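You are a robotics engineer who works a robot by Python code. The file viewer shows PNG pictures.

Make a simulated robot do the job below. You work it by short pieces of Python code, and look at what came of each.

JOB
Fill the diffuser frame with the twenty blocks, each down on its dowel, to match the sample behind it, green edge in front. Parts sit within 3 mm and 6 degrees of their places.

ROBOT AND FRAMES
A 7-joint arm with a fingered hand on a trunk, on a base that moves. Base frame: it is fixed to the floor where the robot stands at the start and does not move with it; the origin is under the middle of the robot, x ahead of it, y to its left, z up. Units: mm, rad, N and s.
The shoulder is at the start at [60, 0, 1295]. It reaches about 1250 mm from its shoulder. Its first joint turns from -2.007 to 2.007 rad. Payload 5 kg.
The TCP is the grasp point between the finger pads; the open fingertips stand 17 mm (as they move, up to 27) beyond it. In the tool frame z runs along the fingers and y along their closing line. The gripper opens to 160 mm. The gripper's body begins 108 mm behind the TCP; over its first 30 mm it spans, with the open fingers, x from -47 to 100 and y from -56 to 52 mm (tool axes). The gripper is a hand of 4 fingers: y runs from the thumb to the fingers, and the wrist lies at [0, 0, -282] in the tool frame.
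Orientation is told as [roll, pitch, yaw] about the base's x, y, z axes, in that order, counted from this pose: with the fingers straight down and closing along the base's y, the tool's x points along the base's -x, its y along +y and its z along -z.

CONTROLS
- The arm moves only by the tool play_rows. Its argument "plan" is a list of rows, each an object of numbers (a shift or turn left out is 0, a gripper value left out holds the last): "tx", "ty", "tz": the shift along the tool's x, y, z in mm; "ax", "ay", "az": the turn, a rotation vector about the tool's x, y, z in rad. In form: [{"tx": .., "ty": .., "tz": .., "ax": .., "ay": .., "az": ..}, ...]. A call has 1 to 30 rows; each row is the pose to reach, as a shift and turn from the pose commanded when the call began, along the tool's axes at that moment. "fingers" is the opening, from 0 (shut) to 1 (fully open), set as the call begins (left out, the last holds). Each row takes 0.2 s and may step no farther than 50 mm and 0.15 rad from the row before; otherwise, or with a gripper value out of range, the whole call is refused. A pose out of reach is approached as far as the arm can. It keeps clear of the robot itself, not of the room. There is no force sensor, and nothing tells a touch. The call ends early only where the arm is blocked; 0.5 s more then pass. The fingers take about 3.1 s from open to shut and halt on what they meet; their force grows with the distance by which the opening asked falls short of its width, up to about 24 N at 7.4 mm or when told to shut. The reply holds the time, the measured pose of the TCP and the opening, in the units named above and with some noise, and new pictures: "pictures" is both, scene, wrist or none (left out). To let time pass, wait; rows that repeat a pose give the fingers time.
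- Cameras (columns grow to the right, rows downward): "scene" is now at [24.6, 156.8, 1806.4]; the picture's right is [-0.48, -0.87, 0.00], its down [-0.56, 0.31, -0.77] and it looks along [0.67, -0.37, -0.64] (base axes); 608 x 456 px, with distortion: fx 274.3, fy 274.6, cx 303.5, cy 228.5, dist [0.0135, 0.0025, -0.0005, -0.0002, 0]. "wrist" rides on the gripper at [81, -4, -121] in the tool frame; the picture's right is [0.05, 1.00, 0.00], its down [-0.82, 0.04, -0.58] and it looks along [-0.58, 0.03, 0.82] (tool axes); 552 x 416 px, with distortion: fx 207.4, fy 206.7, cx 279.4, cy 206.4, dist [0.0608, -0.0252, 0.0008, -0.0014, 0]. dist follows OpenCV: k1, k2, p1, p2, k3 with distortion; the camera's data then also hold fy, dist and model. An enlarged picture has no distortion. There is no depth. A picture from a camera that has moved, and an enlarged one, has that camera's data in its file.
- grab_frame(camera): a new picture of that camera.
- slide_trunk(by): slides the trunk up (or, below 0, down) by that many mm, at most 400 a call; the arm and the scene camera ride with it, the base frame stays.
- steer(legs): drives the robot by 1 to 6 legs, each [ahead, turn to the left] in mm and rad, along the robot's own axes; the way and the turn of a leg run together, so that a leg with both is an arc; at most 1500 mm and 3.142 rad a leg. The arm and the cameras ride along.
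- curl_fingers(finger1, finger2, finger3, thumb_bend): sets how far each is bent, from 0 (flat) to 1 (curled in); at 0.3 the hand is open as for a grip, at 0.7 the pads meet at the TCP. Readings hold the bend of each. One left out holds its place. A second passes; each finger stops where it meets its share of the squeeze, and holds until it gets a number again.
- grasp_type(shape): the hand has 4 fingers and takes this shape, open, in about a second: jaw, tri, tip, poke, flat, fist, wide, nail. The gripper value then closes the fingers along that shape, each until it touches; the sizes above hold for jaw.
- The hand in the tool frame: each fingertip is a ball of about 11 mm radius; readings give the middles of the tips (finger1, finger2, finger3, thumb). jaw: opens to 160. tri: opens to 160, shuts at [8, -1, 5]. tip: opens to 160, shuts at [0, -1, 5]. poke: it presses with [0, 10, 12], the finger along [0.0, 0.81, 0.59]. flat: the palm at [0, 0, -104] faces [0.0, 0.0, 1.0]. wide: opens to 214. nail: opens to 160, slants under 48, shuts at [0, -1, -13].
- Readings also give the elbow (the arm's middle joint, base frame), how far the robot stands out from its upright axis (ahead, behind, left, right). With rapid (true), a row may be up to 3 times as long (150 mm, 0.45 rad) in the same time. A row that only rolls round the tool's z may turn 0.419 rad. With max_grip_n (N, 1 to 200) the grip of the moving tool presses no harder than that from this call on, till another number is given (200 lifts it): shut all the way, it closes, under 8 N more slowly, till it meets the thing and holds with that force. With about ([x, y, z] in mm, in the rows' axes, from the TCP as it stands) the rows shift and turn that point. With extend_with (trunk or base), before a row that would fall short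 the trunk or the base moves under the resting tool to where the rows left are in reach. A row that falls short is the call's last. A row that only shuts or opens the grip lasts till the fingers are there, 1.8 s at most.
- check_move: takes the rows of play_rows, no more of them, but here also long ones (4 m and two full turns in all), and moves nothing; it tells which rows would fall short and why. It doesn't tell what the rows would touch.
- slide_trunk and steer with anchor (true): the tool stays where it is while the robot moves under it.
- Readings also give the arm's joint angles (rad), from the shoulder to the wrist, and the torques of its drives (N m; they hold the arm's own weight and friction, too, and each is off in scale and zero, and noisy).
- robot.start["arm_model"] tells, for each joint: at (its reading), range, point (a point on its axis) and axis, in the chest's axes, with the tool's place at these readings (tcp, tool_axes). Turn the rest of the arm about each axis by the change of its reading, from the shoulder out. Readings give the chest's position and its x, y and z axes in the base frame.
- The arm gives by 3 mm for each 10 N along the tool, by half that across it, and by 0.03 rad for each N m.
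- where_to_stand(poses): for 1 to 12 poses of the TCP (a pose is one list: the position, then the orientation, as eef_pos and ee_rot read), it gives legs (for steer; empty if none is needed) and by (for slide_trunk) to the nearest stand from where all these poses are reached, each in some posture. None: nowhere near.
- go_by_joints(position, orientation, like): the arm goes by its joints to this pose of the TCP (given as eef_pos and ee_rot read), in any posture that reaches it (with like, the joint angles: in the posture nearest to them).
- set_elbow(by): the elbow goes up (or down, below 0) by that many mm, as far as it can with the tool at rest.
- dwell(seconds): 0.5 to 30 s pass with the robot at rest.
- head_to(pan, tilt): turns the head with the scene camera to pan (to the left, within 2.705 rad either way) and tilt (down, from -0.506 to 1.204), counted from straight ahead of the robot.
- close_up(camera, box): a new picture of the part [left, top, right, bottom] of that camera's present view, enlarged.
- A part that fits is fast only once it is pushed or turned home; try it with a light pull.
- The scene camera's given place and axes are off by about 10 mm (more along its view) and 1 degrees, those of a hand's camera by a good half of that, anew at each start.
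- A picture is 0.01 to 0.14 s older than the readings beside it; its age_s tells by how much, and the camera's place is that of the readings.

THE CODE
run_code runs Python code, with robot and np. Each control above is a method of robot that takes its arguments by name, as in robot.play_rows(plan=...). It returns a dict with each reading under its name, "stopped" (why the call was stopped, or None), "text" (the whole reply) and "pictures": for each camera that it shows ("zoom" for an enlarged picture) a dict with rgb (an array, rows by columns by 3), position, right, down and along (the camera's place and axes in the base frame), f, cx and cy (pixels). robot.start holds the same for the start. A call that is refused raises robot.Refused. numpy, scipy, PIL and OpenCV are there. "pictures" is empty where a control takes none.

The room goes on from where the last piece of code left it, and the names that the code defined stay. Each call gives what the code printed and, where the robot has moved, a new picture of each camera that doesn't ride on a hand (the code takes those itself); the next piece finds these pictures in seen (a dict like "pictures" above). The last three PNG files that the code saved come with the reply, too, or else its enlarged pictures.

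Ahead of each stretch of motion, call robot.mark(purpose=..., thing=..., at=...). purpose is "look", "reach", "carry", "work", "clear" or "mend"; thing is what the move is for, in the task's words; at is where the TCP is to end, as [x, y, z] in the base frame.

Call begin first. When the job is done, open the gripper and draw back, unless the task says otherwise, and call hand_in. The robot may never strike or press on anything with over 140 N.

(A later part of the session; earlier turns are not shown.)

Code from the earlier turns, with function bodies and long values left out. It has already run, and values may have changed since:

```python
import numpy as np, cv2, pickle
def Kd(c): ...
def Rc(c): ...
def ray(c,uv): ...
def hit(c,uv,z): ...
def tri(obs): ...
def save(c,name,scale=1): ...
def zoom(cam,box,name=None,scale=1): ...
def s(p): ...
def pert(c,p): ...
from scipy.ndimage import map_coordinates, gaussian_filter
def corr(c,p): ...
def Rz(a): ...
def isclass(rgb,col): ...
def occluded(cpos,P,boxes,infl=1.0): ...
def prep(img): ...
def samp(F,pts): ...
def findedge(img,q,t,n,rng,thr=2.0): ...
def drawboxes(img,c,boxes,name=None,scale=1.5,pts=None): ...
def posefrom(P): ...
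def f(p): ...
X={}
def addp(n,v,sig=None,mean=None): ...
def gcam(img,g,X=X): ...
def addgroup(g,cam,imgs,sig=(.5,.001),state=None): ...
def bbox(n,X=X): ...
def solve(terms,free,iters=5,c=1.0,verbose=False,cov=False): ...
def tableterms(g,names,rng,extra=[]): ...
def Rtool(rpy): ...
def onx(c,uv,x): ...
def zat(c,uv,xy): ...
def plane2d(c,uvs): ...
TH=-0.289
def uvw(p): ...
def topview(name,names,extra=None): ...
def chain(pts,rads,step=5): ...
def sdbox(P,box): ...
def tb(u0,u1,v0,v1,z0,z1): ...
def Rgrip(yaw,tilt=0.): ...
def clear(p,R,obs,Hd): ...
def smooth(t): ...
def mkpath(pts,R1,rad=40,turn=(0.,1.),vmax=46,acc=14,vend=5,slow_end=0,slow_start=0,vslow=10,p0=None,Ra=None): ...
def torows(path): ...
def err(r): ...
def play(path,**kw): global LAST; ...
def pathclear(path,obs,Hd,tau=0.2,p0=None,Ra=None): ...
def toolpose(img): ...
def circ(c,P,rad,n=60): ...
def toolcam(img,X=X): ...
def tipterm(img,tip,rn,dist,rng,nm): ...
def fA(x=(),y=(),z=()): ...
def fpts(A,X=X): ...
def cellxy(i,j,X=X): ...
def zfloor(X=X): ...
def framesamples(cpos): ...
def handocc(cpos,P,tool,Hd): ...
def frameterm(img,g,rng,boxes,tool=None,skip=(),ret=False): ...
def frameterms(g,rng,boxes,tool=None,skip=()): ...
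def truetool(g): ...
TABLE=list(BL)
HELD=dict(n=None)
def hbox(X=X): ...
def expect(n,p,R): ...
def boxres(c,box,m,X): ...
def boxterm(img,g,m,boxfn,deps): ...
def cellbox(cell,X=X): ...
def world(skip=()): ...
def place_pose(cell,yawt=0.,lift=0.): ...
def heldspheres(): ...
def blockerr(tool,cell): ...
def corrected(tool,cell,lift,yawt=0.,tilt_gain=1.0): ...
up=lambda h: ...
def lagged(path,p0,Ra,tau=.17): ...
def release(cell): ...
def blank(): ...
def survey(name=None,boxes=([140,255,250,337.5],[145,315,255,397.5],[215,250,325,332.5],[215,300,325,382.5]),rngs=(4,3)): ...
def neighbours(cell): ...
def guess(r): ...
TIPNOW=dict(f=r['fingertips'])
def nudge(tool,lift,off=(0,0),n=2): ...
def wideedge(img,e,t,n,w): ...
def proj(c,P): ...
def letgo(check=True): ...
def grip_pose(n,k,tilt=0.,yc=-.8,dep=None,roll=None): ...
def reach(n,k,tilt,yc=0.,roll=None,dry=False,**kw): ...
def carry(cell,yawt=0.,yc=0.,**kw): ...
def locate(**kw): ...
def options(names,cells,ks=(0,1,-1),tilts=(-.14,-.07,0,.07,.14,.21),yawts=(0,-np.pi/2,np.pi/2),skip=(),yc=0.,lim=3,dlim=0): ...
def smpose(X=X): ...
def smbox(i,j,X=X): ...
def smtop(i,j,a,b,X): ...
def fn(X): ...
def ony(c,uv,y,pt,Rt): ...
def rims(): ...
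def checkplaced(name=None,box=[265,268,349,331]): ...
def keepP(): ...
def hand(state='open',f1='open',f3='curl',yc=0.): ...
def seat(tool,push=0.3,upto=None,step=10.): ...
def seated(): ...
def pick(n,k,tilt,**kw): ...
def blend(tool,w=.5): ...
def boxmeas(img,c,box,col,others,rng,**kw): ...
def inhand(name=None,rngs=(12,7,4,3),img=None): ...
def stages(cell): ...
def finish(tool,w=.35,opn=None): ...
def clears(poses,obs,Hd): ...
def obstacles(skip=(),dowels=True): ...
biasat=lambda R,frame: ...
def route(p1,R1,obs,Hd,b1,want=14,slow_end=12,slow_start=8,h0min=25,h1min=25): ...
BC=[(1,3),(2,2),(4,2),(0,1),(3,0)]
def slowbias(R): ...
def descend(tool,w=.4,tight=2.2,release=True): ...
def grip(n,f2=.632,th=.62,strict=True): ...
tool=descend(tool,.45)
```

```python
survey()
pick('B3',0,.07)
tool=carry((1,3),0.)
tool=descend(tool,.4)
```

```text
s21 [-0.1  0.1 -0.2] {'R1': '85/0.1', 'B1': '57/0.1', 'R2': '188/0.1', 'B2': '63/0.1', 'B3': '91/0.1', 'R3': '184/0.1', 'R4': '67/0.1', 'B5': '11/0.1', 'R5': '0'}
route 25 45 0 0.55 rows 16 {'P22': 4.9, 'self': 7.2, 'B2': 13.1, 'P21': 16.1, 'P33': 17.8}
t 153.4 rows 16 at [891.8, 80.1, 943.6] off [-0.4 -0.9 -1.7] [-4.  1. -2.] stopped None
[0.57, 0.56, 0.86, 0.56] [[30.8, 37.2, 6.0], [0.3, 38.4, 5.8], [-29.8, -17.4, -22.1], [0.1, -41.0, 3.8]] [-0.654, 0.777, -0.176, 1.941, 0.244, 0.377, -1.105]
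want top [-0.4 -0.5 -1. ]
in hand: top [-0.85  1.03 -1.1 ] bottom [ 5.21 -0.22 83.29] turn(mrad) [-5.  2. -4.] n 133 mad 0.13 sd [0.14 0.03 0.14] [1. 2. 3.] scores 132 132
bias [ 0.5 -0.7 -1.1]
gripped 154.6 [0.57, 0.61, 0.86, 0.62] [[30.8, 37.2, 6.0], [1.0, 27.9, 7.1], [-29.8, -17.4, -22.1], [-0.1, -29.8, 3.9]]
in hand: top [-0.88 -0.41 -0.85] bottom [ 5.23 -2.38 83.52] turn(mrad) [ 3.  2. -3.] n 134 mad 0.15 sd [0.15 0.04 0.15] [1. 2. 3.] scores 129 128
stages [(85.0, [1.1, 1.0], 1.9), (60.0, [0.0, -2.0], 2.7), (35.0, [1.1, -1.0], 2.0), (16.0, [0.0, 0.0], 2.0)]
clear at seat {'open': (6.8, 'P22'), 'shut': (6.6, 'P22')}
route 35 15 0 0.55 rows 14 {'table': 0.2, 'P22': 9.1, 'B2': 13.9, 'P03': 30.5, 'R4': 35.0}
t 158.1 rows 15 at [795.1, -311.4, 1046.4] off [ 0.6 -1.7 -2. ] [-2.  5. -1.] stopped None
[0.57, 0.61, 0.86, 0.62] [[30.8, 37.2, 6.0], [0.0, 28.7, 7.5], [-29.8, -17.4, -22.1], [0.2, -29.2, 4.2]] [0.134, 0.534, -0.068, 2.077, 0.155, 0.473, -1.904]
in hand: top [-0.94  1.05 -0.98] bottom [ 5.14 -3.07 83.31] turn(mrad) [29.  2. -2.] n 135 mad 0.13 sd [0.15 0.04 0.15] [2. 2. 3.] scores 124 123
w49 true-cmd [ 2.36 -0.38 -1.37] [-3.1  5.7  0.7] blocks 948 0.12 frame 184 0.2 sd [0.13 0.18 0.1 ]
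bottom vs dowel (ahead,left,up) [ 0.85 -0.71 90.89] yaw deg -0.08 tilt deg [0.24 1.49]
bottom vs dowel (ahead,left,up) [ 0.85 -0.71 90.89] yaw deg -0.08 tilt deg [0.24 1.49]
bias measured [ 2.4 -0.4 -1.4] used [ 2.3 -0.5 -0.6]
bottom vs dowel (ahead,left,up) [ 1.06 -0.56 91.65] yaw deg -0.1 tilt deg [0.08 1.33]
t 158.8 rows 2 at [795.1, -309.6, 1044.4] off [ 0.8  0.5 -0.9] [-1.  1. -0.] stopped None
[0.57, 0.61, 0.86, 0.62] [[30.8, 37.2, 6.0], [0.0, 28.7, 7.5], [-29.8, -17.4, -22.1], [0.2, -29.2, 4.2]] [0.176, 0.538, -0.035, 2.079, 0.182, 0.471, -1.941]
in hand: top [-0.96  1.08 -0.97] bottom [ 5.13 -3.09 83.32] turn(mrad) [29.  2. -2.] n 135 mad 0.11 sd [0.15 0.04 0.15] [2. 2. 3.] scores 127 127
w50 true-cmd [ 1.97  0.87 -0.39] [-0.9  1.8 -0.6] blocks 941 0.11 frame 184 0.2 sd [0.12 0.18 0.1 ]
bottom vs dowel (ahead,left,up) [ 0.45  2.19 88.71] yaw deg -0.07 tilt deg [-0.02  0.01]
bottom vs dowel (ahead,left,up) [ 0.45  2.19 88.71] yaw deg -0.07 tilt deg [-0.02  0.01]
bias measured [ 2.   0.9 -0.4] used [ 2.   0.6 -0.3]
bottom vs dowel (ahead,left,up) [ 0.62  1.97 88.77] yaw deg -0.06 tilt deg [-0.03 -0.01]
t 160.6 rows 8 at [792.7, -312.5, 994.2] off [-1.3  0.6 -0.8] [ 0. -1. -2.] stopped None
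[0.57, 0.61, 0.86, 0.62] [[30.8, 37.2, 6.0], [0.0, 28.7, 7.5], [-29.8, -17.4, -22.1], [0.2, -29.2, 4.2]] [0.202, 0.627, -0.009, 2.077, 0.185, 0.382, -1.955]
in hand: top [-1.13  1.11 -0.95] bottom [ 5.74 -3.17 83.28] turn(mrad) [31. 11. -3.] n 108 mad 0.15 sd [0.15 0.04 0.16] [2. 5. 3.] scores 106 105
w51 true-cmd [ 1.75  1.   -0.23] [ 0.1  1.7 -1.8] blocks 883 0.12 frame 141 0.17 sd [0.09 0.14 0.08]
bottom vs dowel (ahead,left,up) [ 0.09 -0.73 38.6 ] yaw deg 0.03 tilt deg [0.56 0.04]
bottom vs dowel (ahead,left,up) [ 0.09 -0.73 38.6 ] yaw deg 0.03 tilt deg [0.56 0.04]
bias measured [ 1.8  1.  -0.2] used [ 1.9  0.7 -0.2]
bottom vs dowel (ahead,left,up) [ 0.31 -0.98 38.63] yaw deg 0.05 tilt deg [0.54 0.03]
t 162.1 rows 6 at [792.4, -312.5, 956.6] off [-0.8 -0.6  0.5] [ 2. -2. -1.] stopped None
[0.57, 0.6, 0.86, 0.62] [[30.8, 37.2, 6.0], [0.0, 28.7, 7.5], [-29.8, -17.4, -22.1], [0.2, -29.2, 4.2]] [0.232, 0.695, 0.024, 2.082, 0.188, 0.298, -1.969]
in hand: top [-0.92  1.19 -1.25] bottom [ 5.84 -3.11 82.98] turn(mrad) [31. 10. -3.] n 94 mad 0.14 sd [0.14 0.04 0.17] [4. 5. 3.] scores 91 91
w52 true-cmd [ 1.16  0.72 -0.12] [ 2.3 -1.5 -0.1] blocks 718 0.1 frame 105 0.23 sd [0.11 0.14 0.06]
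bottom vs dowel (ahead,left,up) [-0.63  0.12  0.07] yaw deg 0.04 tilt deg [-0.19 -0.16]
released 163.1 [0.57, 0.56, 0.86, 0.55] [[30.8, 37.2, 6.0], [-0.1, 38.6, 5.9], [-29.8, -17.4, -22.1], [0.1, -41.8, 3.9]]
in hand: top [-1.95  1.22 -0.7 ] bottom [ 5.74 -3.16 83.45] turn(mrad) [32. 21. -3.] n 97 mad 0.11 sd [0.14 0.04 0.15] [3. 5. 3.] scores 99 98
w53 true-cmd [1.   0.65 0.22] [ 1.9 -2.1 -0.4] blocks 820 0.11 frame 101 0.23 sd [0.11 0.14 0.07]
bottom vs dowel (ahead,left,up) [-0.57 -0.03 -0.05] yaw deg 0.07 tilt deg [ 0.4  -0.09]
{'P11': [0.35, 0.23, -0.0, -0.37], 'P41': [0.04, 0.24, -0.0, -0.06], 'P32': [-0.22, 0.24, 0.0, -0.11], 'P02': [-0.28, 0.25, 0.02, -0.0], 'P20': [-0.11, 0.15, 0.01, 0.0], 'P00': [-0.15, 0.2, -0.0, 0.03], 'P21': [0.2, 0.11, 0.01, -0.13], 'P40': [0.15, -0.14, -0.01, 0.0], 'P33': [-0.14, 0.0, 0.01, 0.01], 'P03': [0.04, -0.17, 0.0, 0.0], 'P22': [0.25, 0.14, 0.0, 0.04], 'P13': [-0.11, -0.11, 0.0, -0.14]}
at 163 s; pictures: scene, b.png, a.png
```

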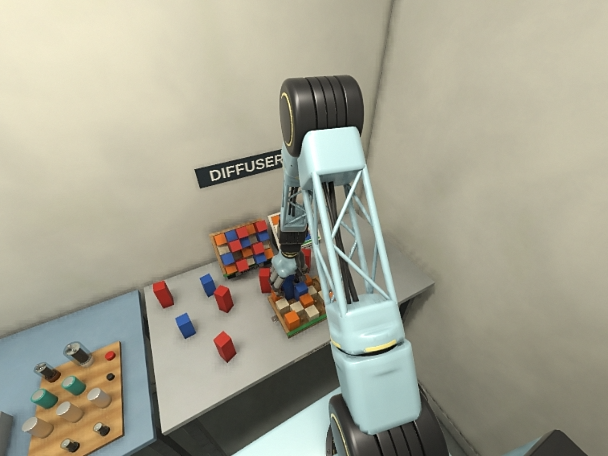

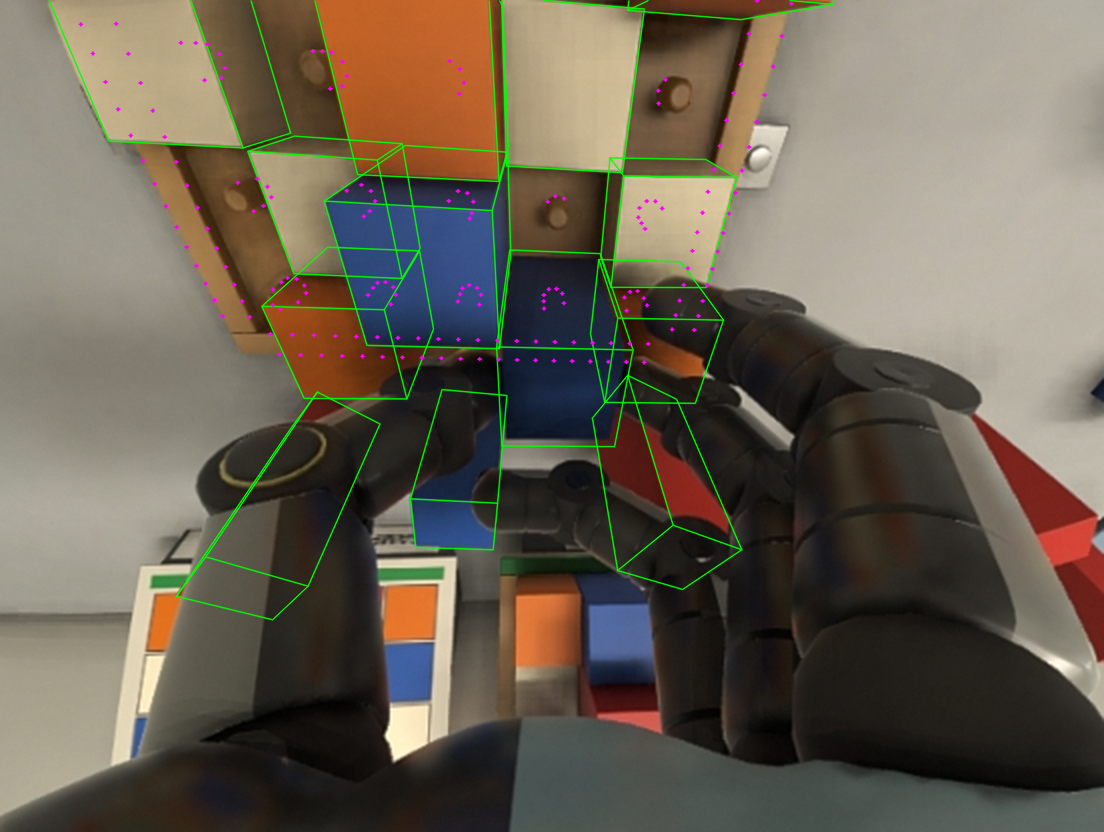

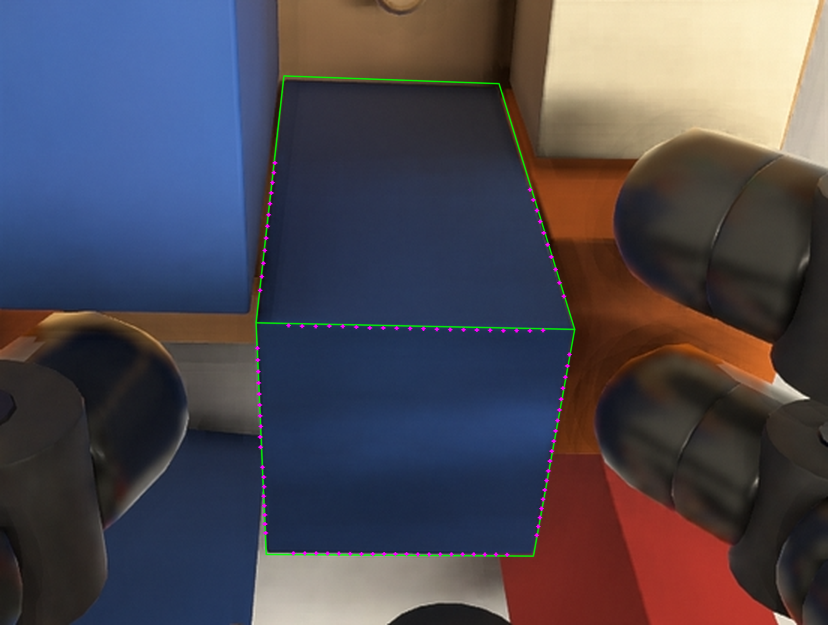

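```python
from scipy.stats import norm
def stages(cell):
    nb=neighbours(cell);gap=X['fp'][0]-X['S'][0]-.15;out=[]
    g=np.arange(-5,5.01,.125);DX,DY=np.meshgrid(g,g,indexing='ij');prev=None
    def marg(d,c):
        k=X['P%d%d'%c];e=np.r_[k[:2],0]@Rz(X['F'][2]);m=[gap-20*abs(k[2])+s_*(e[a]-D_) for a,(s_,D_) in enumerate(zip(d,(DX,DY))) if s_];return np.max(m,axis=0)
    for L in sorted({round(h) for d,h,c in nb},reverse=True):
        now=np.min([marg(d,c) for d,h,c in nb if round(h)==L],axis=0)
        old=[marg(d,c) for d,h,c in nb if round(h)>L];pen=np.min(old,axis=0)<-.3 if old else np.zeros(DX.shape,bool)
        fail=gaussian_filter((now<0)*1.,.8/.125,mode='nearest');sc=-np.log(fail+.002)-.25*np.hypot(DX,DY)-100*pen-100*(np.maximum(abs(DX),abs(DY))>2);k=np.unravel_index(sc.argmax(),sc.shape)
        out.append((float(L),np.array([DX[k],DY[k]]),float(-.8*norm.ppf(max(fail[k],1e-5)))))
    return out+[(16.,np.zeros(2),2.)]
def slowbias(R):
    f=abs(np.sin(np.arctan2(-R[1,0],-R[0,0])-TH));return f*np.array([3.1,-.8,0])+(1-f)*np.array([2.3,-.1,-.1])
survey()
pick('B2',0,.07)
tool=carry((3,0),0.)
tool=descend(tool,.4)
```

```text
s22 [-0.1  0.1 -0.1] {'R1': '85/0.1', 'B1': '58/0.1', 'R2': '189/0.1', 'B2': '79/0.1', 'R3': '184/0.1', 'R4': '48/0.1', 'B5': '5/0.1', 'R5': '32/0.2'}
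route 35 45 20 0.55 rows 15 {'P22': 5.7, 'P13': 6.8, 'self': 7.3, 'P03': 9.8, 'P33': 15.4}
t 166.6 rows 15 at [942.0, 41.5, 943.3] off [-1.7 -0.9 -2. ] [-1.  6.  2.] stopped None
[0.57, 0.56, 0.86, 0.55] [[30.8, 37.2, 6.0], [-0.1, 38.6, 5.9], [-29.8, -17.4, -22.1], [0.1, -41.8, 3.9]] [-0.531, 0.817, -0.131, 1.826, 0.211, 0.445, -1.415]
want top [-0.4 -0.5 -1. ]
in hand: top [-3.    0.5  -1.41] bottom [ 2.43 -0.96 83.02] turn(mrad) [-3. -6.  2.] n 135 mad 0.14 sd [0.14 0.03 0.14] [1. 2. 3.] scores 122 122
bias [-1.3  0.  -1.5]
gripped 167.9 [0.57, 0.61, 0.86, 0.62] [[30.8, 37.2, 6.0], [0.1, 28.2, 7.5], [-29.8, -17.4, -22.1], [0.0, -30.2, 5.5]]
in hand: top [-2.9   0.06 -0.92] bottom [ 2.65 -1.46 83.5 ] turn(mrad) [-2. -4.  2.] n 132 mad 0.13 sd [0.14 0.04 0.15] [2. 2. 3.] scores 127 127
stages [(60.0, [-2.0, 2.0], 2.8), (35.0, [-1.8, -1.1], 2.1), (16.0, [0.0, 0.0], 2.0)]
clear at seat {'open': (6.8, 'P40'), 'shut': (5.8, 'P40')}
route 35 25 0 0.55 rows 17 {'table': -0.0, 'P40': 8.5, 'P21': 9.0, 'P00': 14.4, 'P22': 14.8}
t 171.9 rows 18 at [649.6, -352.2, 1023.1] off [ 0.8 -0.5 -0.1] [-1.  3. -1.] stopped None
[0.57, 0.6, 0.86, 0.62] [[30.8, 37.2, 6.0], [0.0, 29.4, 7.3], [-29.8, -17.4, -22.1], [0.6, -28.0, 4.1]] [0.386, 0.469, -0.035, 2.316, 0.192, 0.311, -2.175]
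in hand: top [-2.93  1.46 -1.34] bottom [ 2.92 -2.37 82.98] turn(mrad) [25. -1.  1.] n 135 mad 0.15 sd [0.13 0.04 0.14] [2. 2. 3.] scores 129 129
w54 true-cmd [ 2.44 -0.83 -0.21] [-2.8  4.1 -3.4] blocks 420 0.18 frame 159 0.36 sd [0.18 0.27 0.11]
bottom vs dowel (ahead,left,up) [-2.22 -0.67 67.33] yaw deg -0.24 tilt deg [0.39 1.56]
bottom vs dowel (ahead,left,up) [-2.22 -0.67 67.33] yaw deg -0.24 tilt deg [0.39 1.56]
bias measured [ 2.4 -0.8 -0.2] used [ 2.4 -0.4 -0.1]
bottom vs dowel (ahead,left,up) [-2.27 -0.08 67.4 ] yaw deg -0.12 tilt deg [0.28 1.43]
t 173.4 rows 6 at [648.7, -356.3, 992.0] off [ 0.7 -1.6 -2.3] [1. 2. 3.] stopped None
[0.57, 0.6, 0.86, 0.62] [[30.8, 37.2, 6.0], [0.0, 29.4, 7.3], [-29.8, -17.4, -22.1], [0.6, -28.0, 4.1]] [0.466, 0.539, 0.031, 2.306, 0.215, 0.262, -2.229]
in hand: top [-2.98  1.44 -1.35] bottom [ 3.53 -2.12 82.94] turn(mrad) [22.  7.  3.] n 134 mad 0.2 sd [0.15 0.04 0.15] [2. 2. 3.] scores 123 123
w55 true-cmd [ 2.96 -0.82 -1.3 ] [-0.4  3.5  3.3] blocks 367 0.21 frame 176 0.33 sd [0.18 0.25 0.11]
bottom vs dowel (ahead,left,up) [-1.83 -1.1  37.36] yaw deg 0.19 tilt deg [ 0.56 -0.19]
bottom vs dowel (ahead,left,up) [-1.83 -1.1  37.36] yaw deg 0.19 tilt deg [ 0.56 -0.19]
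bias measured [ 3.  -0.8 -1.3] used [ 2.8 -0.7 -1.1]
bottom vs dowel (ahead,left,up) [-1.94 -0.97 37.6 ] yaw deg 0.16 tilt deg [ 0.52 -0.2 ]
t 174.9 rows 6 at [650.3, -353.9, 955.7] off [ 0.8 -0.1 -0.7] [-2.  2.  4.] stopped None
[0.57, 0.6, 0.86, 0.62] [[30.8, 37.2, 6.0], [0.0, 29.4, 7.3], [-29.8, -17.4, -22.1], [0.6, -28.0, 4.1]] [0.485, 0.62, 0.059, 2.309, 0.215, 0.164, -2.229]
in hand: top [-3.08  1.48 -1.52] bottom [ 3.23 -2.48 82.77] turn(mrad) [27.  5.  2.] n 113 mad 0.15 sd [0.14 0.04 0.15] [2. 4. 3.] scores 104 104
w56 true-cmd [ 2.24  0.36 -1.11] [-3.6  1.1  1.6] blocks 308 0.2 frame 208 0.22 sd [0.24 0.21 0.12]
bottom vs dowel (ahead,left,up) [-0.35  0.24 -0.17] yaw deg -0.04 tilt deg [-0.29  0.42]
released 175.9 [0.57, 0.56, 0.86, 0.55] [[30.8, 37.2, 6.0], [0.0, 39.1, 5.6], [-29.8, -17.4, -22.1], [0.1, -41.8, 3.8]]
in hand: top [-3.94  0.55 -1.88] bottom [ 2.87 -2.76 82.4 ] turn(mrad) [19. 11. -1.] n 115 mad 0.21 sd [0.16 0.03 0.14] [2. 5. 3.] scores 115 112
w57 true-cmd [ 2.03  0.78 -1.57] [-3.1  1.3  1.9] blocks 434 0.2 frame 211 0.21 sd [0.2  0.19 0.11]
bottom vs dowel (ahead,left,up) [-0.38  0.33 -0.24] yaw deg 0.16 tilt deg [ 0.08 -0.04]
{'P11': [0.24, 0.16, -0.0, 0.0], 'P41': [0.03, 0.17, -0.0, 0.0], 'P32': [-0.13, 0.26, -0.0, 0.01], 'P02': [-0.2, 0.18, 0.02, 0.0], 'P20': [-0.05, 0.11, 0.01, 0.03], 'P00': [-0.33, 0.33, -0.01, -0.09], 'P21': [0.16, 0.15, 0.01, 0.03], 'P40': [-0.04, -0.24, 0.0, -0.1], 'P33': [-0.07, 0.04, 0.01, 0.06], 'P03': [0.03, -0.12, 0.0, 0.0], 'P22': [0.16, 0.26, -0.0, 0.0], 'P13': [-0.08, -0.08, 0.0, 0.0], 'P30': [-0.17, 0.31, 0.0, -0.29]}
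at 176 s; pictures: scene, b.png, a.png
```

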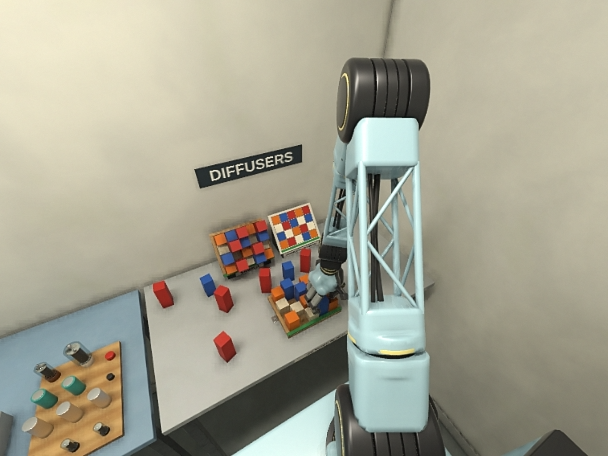

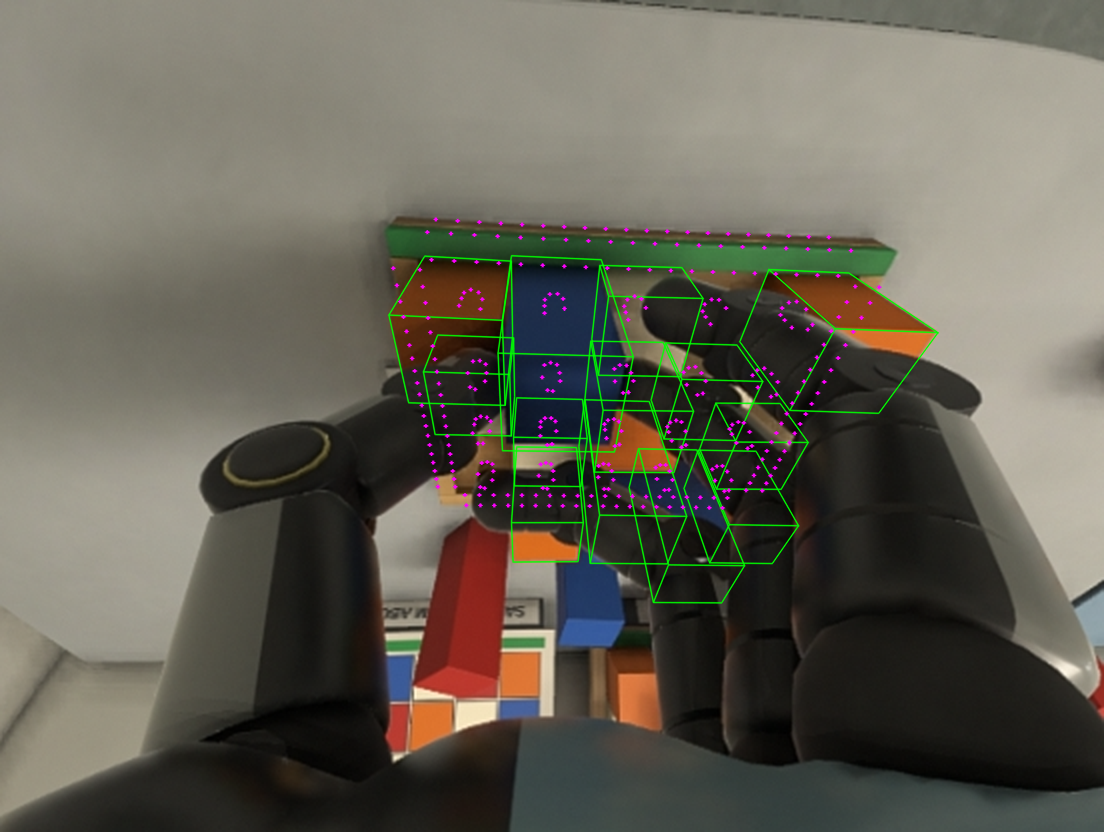

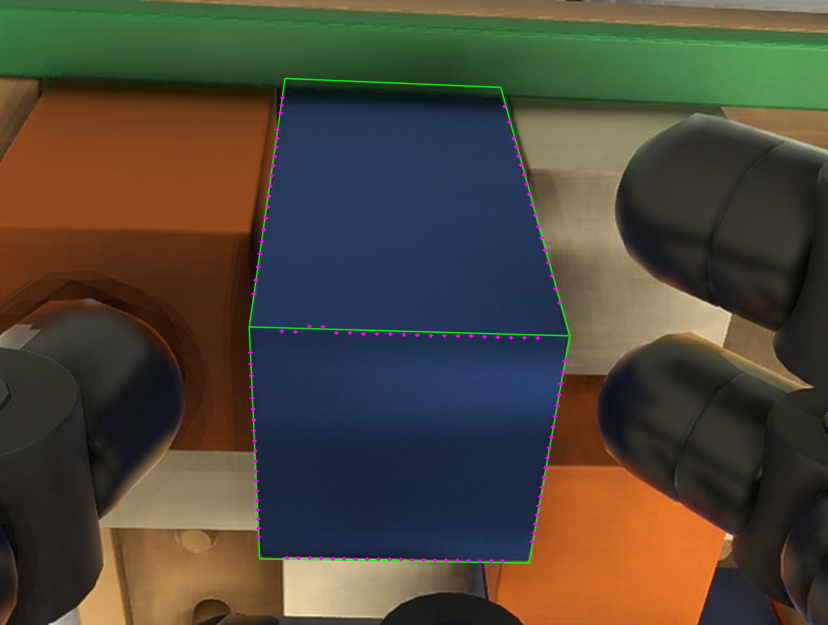

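```python
def grip(n,f2=.632,th=.62,strict=True):
    r=robot.curl_fingers(finger2=f2,thumb_bend=th);print('gripped',r['t'],r['bend'],r['fingertips']);TIPNOW['f']=r['fingertips']
    guess(r);inhand('a.png',rngs=(20,12,7,4,3));f=r['fingertips']
    assert (HELD['ok'] or not strict) and 52<f[1][1]-f[3][1]<61.5,'check the grip'
    if n in TABLE: TABLE.remove(n)
    X['hb'][1]+=1.3;X['hb'][3]+=.018
survey()
pick('B1',-1,.07)
tool=carry((0,1),-np.pi/2)
tool=descend(tool,.4)
```

```text
s23 [-0.1  0.2 -0.1] {'R1': '85/0.1', 'B1': '58/0.1', 'R2': '189/0.1', 'R3': '184/0.1', 'R4': '66/0.0', 'B5': '53/0.1', 'R5': '62/0.1'}
route 35 65 0 0.55 rows 18 {'P40': 5.8, 'P30': 7.5, 'self': 7.9, 'sm01': 16.4, 'P22': 19.6}
t 180.0 rows 18 at [1044.0, -107.0, 944.1] off [-0.7 -0.4 -1.2] [-1.  0. -1.] stopped None
[0.57, 0.56, 0.86, 0.56] [[30.8, 37.2, 6.0], [0.0, 39.1, 5.6], [-29.8, -17.4, -22.1], [0.0, -41.1, 4.1]] [-0.525, 1.009, -0.442, 1.478, 0.45, 0.744, -0.199]
want top [-0.4 -0.5 -1. ]
in hand: top [-0.78  1.   -0.6 ] bottom [ 5.   -0.51 83.8 ] turn(mrad) [-2. -2. -1.] n 134 mad 0.12 sd [0.12 0.03 0.14] [1. 2. 3.] scores 133 133
bias [ 0.5  0.3 -0.6]
gripped 181.2 [0.57, 0.61, 0.86, 0.63] [[30.8, 37.2, 6.0], [0.0, 29.0, 8.2], [-29.8, -17.4, -22.1], [-0.3, -28.1, 4.3]]
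in hand: top [-0.67  0.44  0.62] bottom [ 5.18 -1.02 85.02] turn(mrad) [-3. -1. -2.] n 131 mad 0.11 sd [0.12 0.04 0.15] [1. 2. 3.] scores 122 123
stages [(60.0, [1.8, 0.0], 3.0), (35.0, [-1.5, 1.9], 1.8), (16.0, [0.0, 0.0], 2.0)]
clear at seat {'open': (8.0, 'P00'), 'shut': (8.4, 'P00')}
route 135 35 0 0.55 rows 15 {'table': -0.9, 'P00': 8.6, 'R2': 15.8, 'sm01': 25.1, 'sm10': 28.3}
t 184.8 rows 16 at [727.3, -247.3, 1023.2] off [ 0.6 -0.8 -1.6] [-4.  3. -1.] stopped None
[0.57, 0.6, 0.86, 0.63] [[30.8, 37.2, 6.0], [0.0, 29.0, 8.2], [-29.8, -17.4, -22.1], [-0.3, -28.1, 4.3]] [-0.325, 0.529, -0.466, 2.285, 0.456, 0.368, -0.51]
in hand: top [-0.76  1.03  0.6 ] bottom [ 5.16 -1.03 84.99] turn(mrad) [ 4.  0. -3.] n 132 mad 0.13 sd [0.13 0.04 0.15] [1. 2. 3.] scores 123 123
w58 true-cmd [ 2.49 -0.68 -0.61] [-2.2  1.5 -0.9] blocks 430 0.17 frame 197 0.21 sd [0.3  0.2  0.12]
bottom vs dowel (ahead,left,up) [ 1.27 -0.29 66.39] yaw deg 0.04 tilt deg [-0.58  0.1 ]
bottom vs dowel (ahead,left,up) [ 1.27 -0.29 66.39] yaw deg 0.04 tilt deg [-0.58  0.1 ]
bias measured [ 2.5 -0.7 -0.6] used [ 2.9 -0.8 -0.2]
bottom vs dowel (ahead,left,up) [ 1.68 -0.13 66.76] yaw deg 0.07 tilt deg [-0.6   0.01]
t 186.2 rows 5 at [724.2, -244.6, 996.3] off [-0.9 -0.4 -0.2] [-1. -4. -0.] stopped None
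[0.57, 0.6, 0.86, 0.63] [[30.8, 37.2, 6.0], [0.0, 29.0, 8.2], [-29.8, -17.4, -22.1], [-0.3, -28.1, 4.3]] [-0.269, 0.576, -0.401, 2.286, 0.492, 0.318, -0.541]
in hand: top [-0.71  1.01  0.52] bottom [ 5.33 -0.57 84.9 ] turn(mrad) [-1.  1.  1.] n 133 mad 0.1 sd [0.13 0.04 0.14] [1. 2. 3.] scores 127 127
w59 true-cmd [ 1.99 -0.74  0.28] [ 0.5 -3.1  0.3] blocks 347 0.2 frame 192 0.24 sd [0.27 0.19 0.12]
bottom vs dowel (ahead,left,up) [-1.48  1.77 39.11] yaw deg -0.13 tilt deg [-0.51 -0.22]
bottom vs dowel (ahead,left,up) [-1.48  1.77 39.11] yaw deg -0.13 tilt deg [-0.51 -0.22]
bias measured [ 2.  -0.7  0.3] used [ 2.2 -0.7  0.2]
bottom vs dowel (ahead,left,up) [-1.32  1.8  39.06] yaw deg -0.14 tilt deg [-0.47 -0.2 ]
t 187.8 rows 6 at [726.1, -246.3, 956.3] off [-0.5 -0.1 -0.9] [ 1. -1. -3.] stopped None
[0.57, 0.6, 0.86, 0.63] [[30.8, 37.2, 6.0], [0.0, 29.0, 8.2], [-29.8, -17.4, -22.1], [-0.3, -28.1, 4.3]] [-0.216, 0.658, -0.34, 2.265, 0.548, 0.26, -0.588]
in hand: top [-0.79  1.    0.14] bottom [ 5.66 -0.4  84.5 ] turn(mrad) [-4.  6. -1.] n 112 mad 0.14 sd [0.13 0.04 0.15] [2. 4. 3.] scores 98 98
w60 true-cmd [ 1.95 -1.1   0.11] [ 1.6 -0.  -3. ] blocks 275 0.12 frame 185 0.2 sd [0.23 0.17 0.11]
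bottom vs dowel (ahead,left,up) [-0.21 -0.02 -0.03] yaw deg -0.09 tilt deg [ 0.03 -0.3 ]
released 188.9 [0.57, 0.56, 0.86, 0.56] [[30.8, 37.2, 6.0], [0.0, 38.9, 6.3], [-29.8, -17.4, -22.1], [-0.2, -42.1, 3.5]]
in hand: top [-0.82  0.95 -0.6 ] bottom [ 5.62 -0.32 83.76] turn(mrad) [-5.  6. -1.] n 117 mad 0.09 sd [0.12 0.03 0.14] [2. 4. 3.] scores 109 109
w61 true-cmd [ 1.97 -1.06 -0.58] [ 1.6  0.1 -2.2] blocks 414 0.13 frame 184 0.22 sd [0.19 0.15 0.1 ]
bottom vs dowel (ahead,left,up) [-0.16  0.04  0.02] yaw deg -0.03 tilt deg [-0.04 -0.3 ]
{'P11': [0.17, 0.11, -0.0, 0.0], 'P41': [0.02, 0.12, -0.0, -0.02], 'P32': [-0.09, 0.18, -0.0, 0.0], 'P02': [-0.07, 0.09, 0.02, 0.08], 'P20': [-0.04, 0.07, 0.01, 0.02], 'P00': [-0.23, 0.27, -0.0, -0.11], 'P21': [0.14, 0.11, 0.01, 0.0], 'P40': [-0.03, -0.17, 0.0, 0.0], 'P33': [-0.05, 0.03, 0.01, 0.0], 'P03': [-0.03, -0.13, 0.0, -0.0], 'P22': [0.18, 0.19, -0.0, 0.0], 'P13': [-0.06, -0.05, 0.0, 0.0], 'P30': [-0.11, 0.24, 0.0, -0.09], 'P01': [-0.27, -0.05, -0.0, 0.1]}
at 189 s; pictures: scene, b.png, a.png
```

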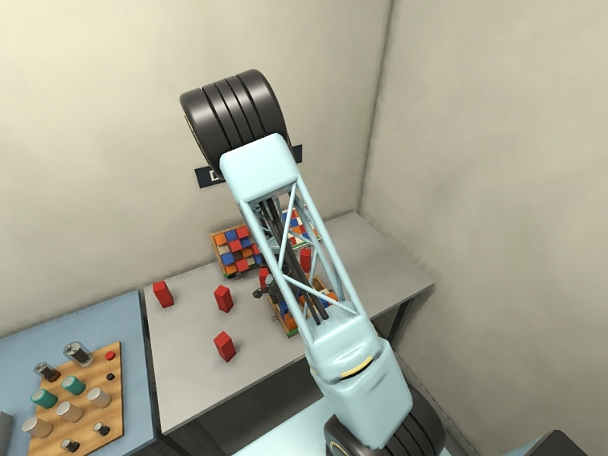

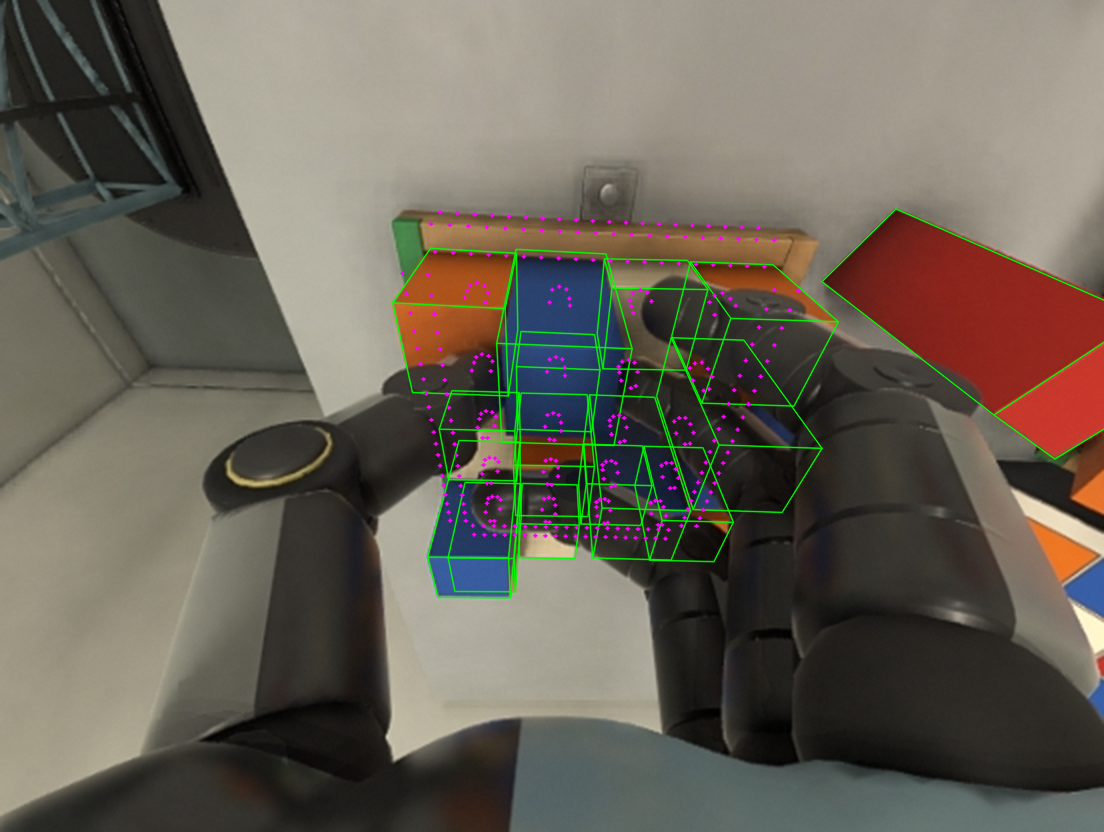

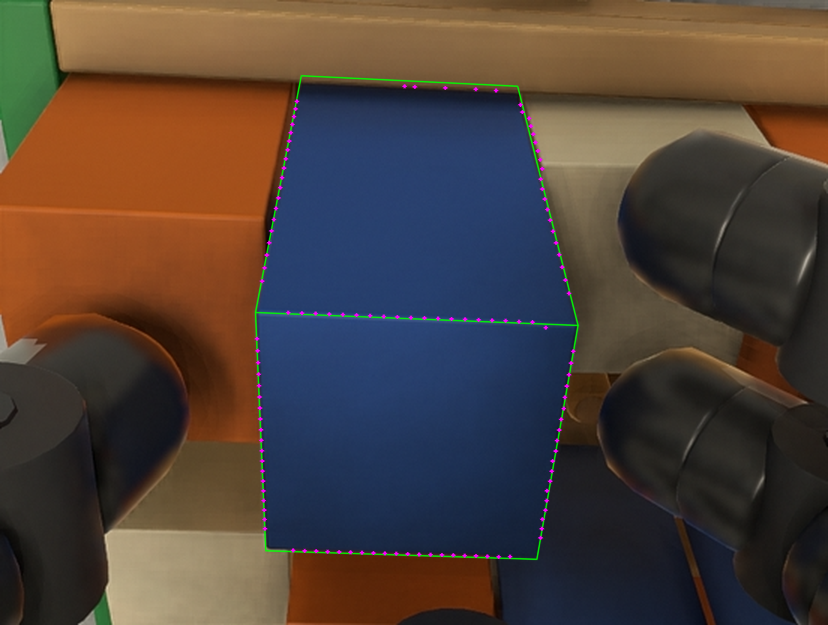

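```python
survey()
options(['B5'],[(4,2)],ks=(0,1,-1),tilts=(-.14,-.07,0,.07,.14,.21),lim=2,dlim=-3,yawts=(0,-np.pi/2))
RC=[(2,3),(4,3),(1,2),(3,1),(1,0)]
options(['R4','R5','R2'],RC[:1],ks=(0,1,-1),tilts=(0,.07,.14),lim=4,dlim=1,yawts=(0,-np.pi/2),skip=('B5',))
for c_ in RC: print(c_,[(a,b.round(1).tolist(),round(m,1)) for a,b,m in stages(c_)])
blank()
```

```text
s24 [-0.1  0.2 -0.1] {'R1': '85/0.1', 'R2': '188/0.1', 'R3': '184/0.1', 'R4': '30/0.1', 'B5': '0', 'R5': '53/0.1'}
B5 k 0 yaw   -6 tilt 0.14 2.0 R5 | 42@0:3 42@-90:4
B5 k 0 yaw   -6 tilt 0.21 3.9 R5 | 42@0:3 42@-90:1
B5 k 1 yaw   84 tilt -0.14 12.1 P13 | 42@0:3 42@-90:12
B5 k 1 yaw   84 tilt -0.07 13.3 P13 | 42@0:3 42@-90:10
B5 k 1 yaw   84 tilt 0.00 14.5 P13 | 42@0:3 42@-90:8
B5 k 1 yaw   84 tilt 0.07 15.5 P33 | 42@0:3 42@-90:6
B5 k 1 yaw   84 tilt 0.14 14.2 P33 | 42@0:3 42@-90:4
B5 k 1 yaw   84 tilt 0.21 12.7 P33 | 42@0:3 42@-90:1
B5 k -1 yaw  -96 tilt -0.14 11.8 R5 | 42@0:3 42@-90:12
B5 k -1 yaw  -96 tilt -0.07 11.6 sm40 | 42@0:3 42@-90:10
B5 k -1 yaw  -96 tilt 0.00 10.0 sm40 | 42@0:3 42@-90:8
B5 k -1 yaw  -96 tilt 0.07 8.3 sm40 | 42@0:3 42@-90:6
B5 k -1 yaw  -96 tilt 0.14 6.5 sm40 | 42@0:3 42@-90:4
B5 k -1 yaw  -96 tilt 0.21 4.9 sm40 | 42@0:3 42@-90:1
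R4 k 0 yaw  -27 tilt 0.00 4.9 sm10 | 23@0:6 23@-90:7
R4 k 0 yaw  -27 tilt 0.07 6.2 sm10 | 23@0:6 23@-90:7
R4 k 0 yaw  -27 tilt 0.14 7.3 sm10 | 23@0:6 23@-90:7
R5 k 0 yaw  -40 tilt 0.00 30.1 card | 23@0:6 23@-90:7
R5 k 0 yaw  -40 tilt 0.07 33.0 card | 23@0:6 23@-90:7
R5 k 0 yaw  -40 tilt 0.14 35.9 card | 23@0:6 23@-90:7
R5 k 1 yaw   50 tilt 0.00 21.5 card | 23@0:6 23@-90:7
R5 k 1 yaw   50 tilt 0.07 24.3 card | 23@0:6 23@-90:7
R5 k 1 yaw   50 tilt 0.14 27.0 card | 23@0:6 23@-90:7
R5 k -1 yaw -130 tilt 0.00 9.3 card | 23@0:6 23@-90:7
R5 k -1 yaw -130 tilt 0.07 6.6 card | 23@0:6 23@-90:7
R2 k 0 yaw   37 tilt 0.00 28.4 sm10 | 23@0:6 23@-90:7
R2 k 0 yaw   37 tilt 0.07 28.6 sm10 | 23@0:6 23@-90:7
R2 k 0 yaw   37 tilt 0.14 28.8 sm10 | 23@0:6 23@-90:7
R2 k 1 yaw  127 tilt 0.00 48.5 sm12 | 23@0:6 23@-90:7
R2 k 1 yaw  127 tilt 0.07 38.5 sm12 | 23@0:6 23@-90:7
R2 k 1 yaw  127 tilt 0.14 28.7 sm12 | 23@0:6 23@-90:7
R2 k -1 yaw  -53 tilt 0.00 50.3 sm01 | 23@0:6 23@-90:7
R2 k -1 yaw  -53 tilt 0.07 54.1 sm01 | 23@0:6 23@-90:7
R2 k -1 yaw  -53 tilt 0.14 57.7 sm01 | 23@0:6 23@-90:7
(2, 3) [(85.0, [2.0, -2.0], 2.7), (60.0, [0.0, 1.1], 1.9), (35.0, [1.0, 0.8], 2.9), (16.0, [0.0, 0.0], 2.0)]
(4, 3) [(60.0, [0.0, -2.0], 2.8), (35.0, [0.6, -0.8], 2.9), (16.0, [0.0, 0.0], 2.0)]
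(1, 2) [(85.0, [-0.4, 0.6], 0.8), (60.0, [-1.5, 2.0], 2.4), (35.0, [1.1, -0.9], 1.4), (16.0, [0.0, 0.0], 2.0)]
(3, 1) [(85.0, [1.9, -1.9], 3.0), (60.0, [2.0, -2.0], 2.8), (35.0, [-0.5, 0.4], 0.7), (16.0, [0.0, 0.0], 2.0)]
(1, 0) [(85.0, [-1.0, -1.1], 2.9), (60.0, [-2.0, -1.9], 2.9), (35.0, [-1.8, 1.4], 2.2), (16.0, [0.0, 0.0], 2.0)]
at 189 s; pictures: a.png
```

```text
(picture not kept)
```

```python
TIPNOW['f']=LAST['fingertips']
pick('B5',-1,0.)
tool=carry((4,2),-np.pi/2)
tool=descend(tool,.4)
```

```text
route 35 45 0 0.55 rows 11 {'P01': 6.9, 'self': 7.4, 'P00': 8.7, 'sm40': 10.0, 'P13': 15.4}
t 191.6 rows 11 at [865.3, -383.8, 943.2] off [-2.1 -2.3 -2.1] [3. 1. 2.] stopped None
[0.57, 0.56, 0.86, 0.56] [[30.8, 37.2, 6.0], [0.0, 38.9, 6.3], [-29.8, -17.4, -22.1], [0.0, -40.3, 3.8]] [-0.065, 0.876, -0.389, 1.77, 0.56, 0.588, -0.576]
want top [ 0.  -0.5 -1. ]
in hand: top [ 1.02 -0.21 -1.61] bottom [ 0.84 -1.55 82.99] turn(mrad) [-4. -2. -0.] n 132 mad 0.12 sd [0.11 0.03 0.13] [1. 1. 3.] scores 132 132
bias [ 1.2 -1.3 -1.5]
gripped 192.8 [0.57, 0.61, 0.86, 0.62] [[30.8, 37.2, 6.0], [0.2, 29.2, 7.6], [-29.8, -17.4, -22.1], [0.0, -28.1, 5.0]]
in hand: top [ 0.79  0.29 -0.56] bottom [ 0.67 -1.67 84.03] turn(mrad) [ 3. -1. -1.] n 132 mad 0.1 sd [0.12 0.04 0.14] [1. 1. 3.] scores 123 123
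stages [(60.0, [-1.0, -1.0], 2.9), (35.0, [2.0, -1.9], 3.0), (16.0, [0.0, 0.0], 2.0)]
clear at seat {'open': (8.9, 'P33'), 'shut': (8.9, 'P33')}
route 85 15 0 0.55 rows 10 {'table': -0.9, 'P33': 9.1, 'sm40': 10.8, 'R5': 15.5, 'P22': 17.5}
t 195.3 rows 11 at [715.6, -416.8, 1022.5] off [-0.6 -0.1 -1.1] [ 2. -0. -2.] stopped None
[0.57, 0.6, 0.86, 0.62] [[30.8, 37.2, 6.0], [-0.9, 30.0, 8.0], [-29.8, -17.4, -22.1], [-0.8, -27.4, 4.3]] [0.093, 0.609, -0.391, 2.08, 0.506, 0.506, -0.864]
in hand: top [ 0.78  1.73 -0.86] bottom [ 0.52 -2.93 83.63] turn(mrad) [35. -3. -1.] n 133 mad 0.1 sd [0.12 0.03 0.14] [1. 1. 3.] scores 126 126
w62 true-cmd [ 2.45 -0.29 -0.58] [ 1.8  0.8 -0.6] blocks 776 0.12 frame 62 0.28 sd [0.22 0.2  0.13]
bottom vs dowel (ahead,left,up) [-2.91 -0.71 66.73] yaw deg -0.06 tilt deg [ 0.87 -0.  ]
bottom vs dowel (ahead,left,up) [-2.91 -0.71 66.73] yaw deg -0.06 tilt deg [ 0.87 -0.  ]
bias measured [ 2.5 -0.3 -0.6] used [ 2.8 -0.6 -0.2]
bottom vs dowel (ahead,left,up) [-2.39 -0.97 67.08] yaw deg -0.04 tilt deg [0.83 0.05]
t 197.6 rows 10 at [717.4, -419.0, 956.6] off [-0.2 -2.9  0.4] [-3. -1. -1.] stopped None
[0.57, 0.6, 0.86, 0.62] [[30.8, 37.2, 6.0], [-0.9, 30.0, 8.0], [-29.8, -17.4, -22.1], [-0.8, -27.4, 4.3]] [0.19, 0.712, -0.272, 2.08, 0.581, 0.37, -0.941]
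in hand: top [ 0.65  1.76 -0.89] bottom [ 2.04 -2.99 83.58] turn(mrad) [36. 16.  0.] n 97 mad 0.11 sd [0.12 0.04 0.15] [3. 5. 3.] scores 94 94
w63 true-cmd [ 2.13 -2.05  0.64] [-0.6 -1.  -1.8] blocks 693 0.1 frame 45 0.47 sd [0.16 0.15 0.09]
bottom vs dowel (ahead,left,up) [-0.2  -0.16  0.62] yaw deg -0.08 tilt deg [-0.03 -1.06]
released 198.6 [0.57, 0.56, 0.86, 0.55] [[30.8, 37.2, 6.0], [-0.1, 38.9, 7.0], [-29.8, -17.4, -22.1], [0.3, -41.8, 4.1]]
in hand: top [1.97 1.71 0.16] bottom [ 1.92 -3.14 84.64] turn(mrad) [37. -1.  8.] n 97 mad 0.1 sd [0.12 0.03 0.14] [3. 5. 3.] scores 98 98
w64 true-cmd [ 2.29 -1.78  1.09] [-0.5 -1.4 -1. ] blocks 804 0.11 frame 44 0.38 sd [0.16 0.14 0.09]
bottom vs dowel (ahead,left,up) [-0.18  0.05  0.01] yaw deg -0.51 tilt deg [ 0.01 -0.09]
{'P11': [0.12, 0.08, -0.0, 0.0], 'P41': [0.04, 0.22, 0.0, -0.09], 'P32': [-0.21, 0.27, -0.0, -0.34], 'P02': [-0.05, 0.06, 0.02, 0.0], 'P20': [-0.2, 0.23, 0.01, -0.21], 'P00': [-0.16, 0.19, -0.0, 0.0], 'P21': [0.1, 0.21, 0.01, -0.1], 'P40': [0.04, -0.38, 0.0, 0.06], 'P33': [-0.1, 0.04, 0.01, 0.08], 'P03': [-0.02, -0.09, 0.0, 0.0], 'P22': [0.31, 0.21, -0.0, 0.07], 'P13': [-0.07, -0.13, 0.0, -0.05], 'P30': [-0.12, 0.16, 0.0, 0.02], 'P01': [-0.19, -0.04, -0.0, 0.0], 'P42': [-0.16, 0.04, -0.01, -0.01]}
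at 199 s; pictures: scene, b.png, a.png
```

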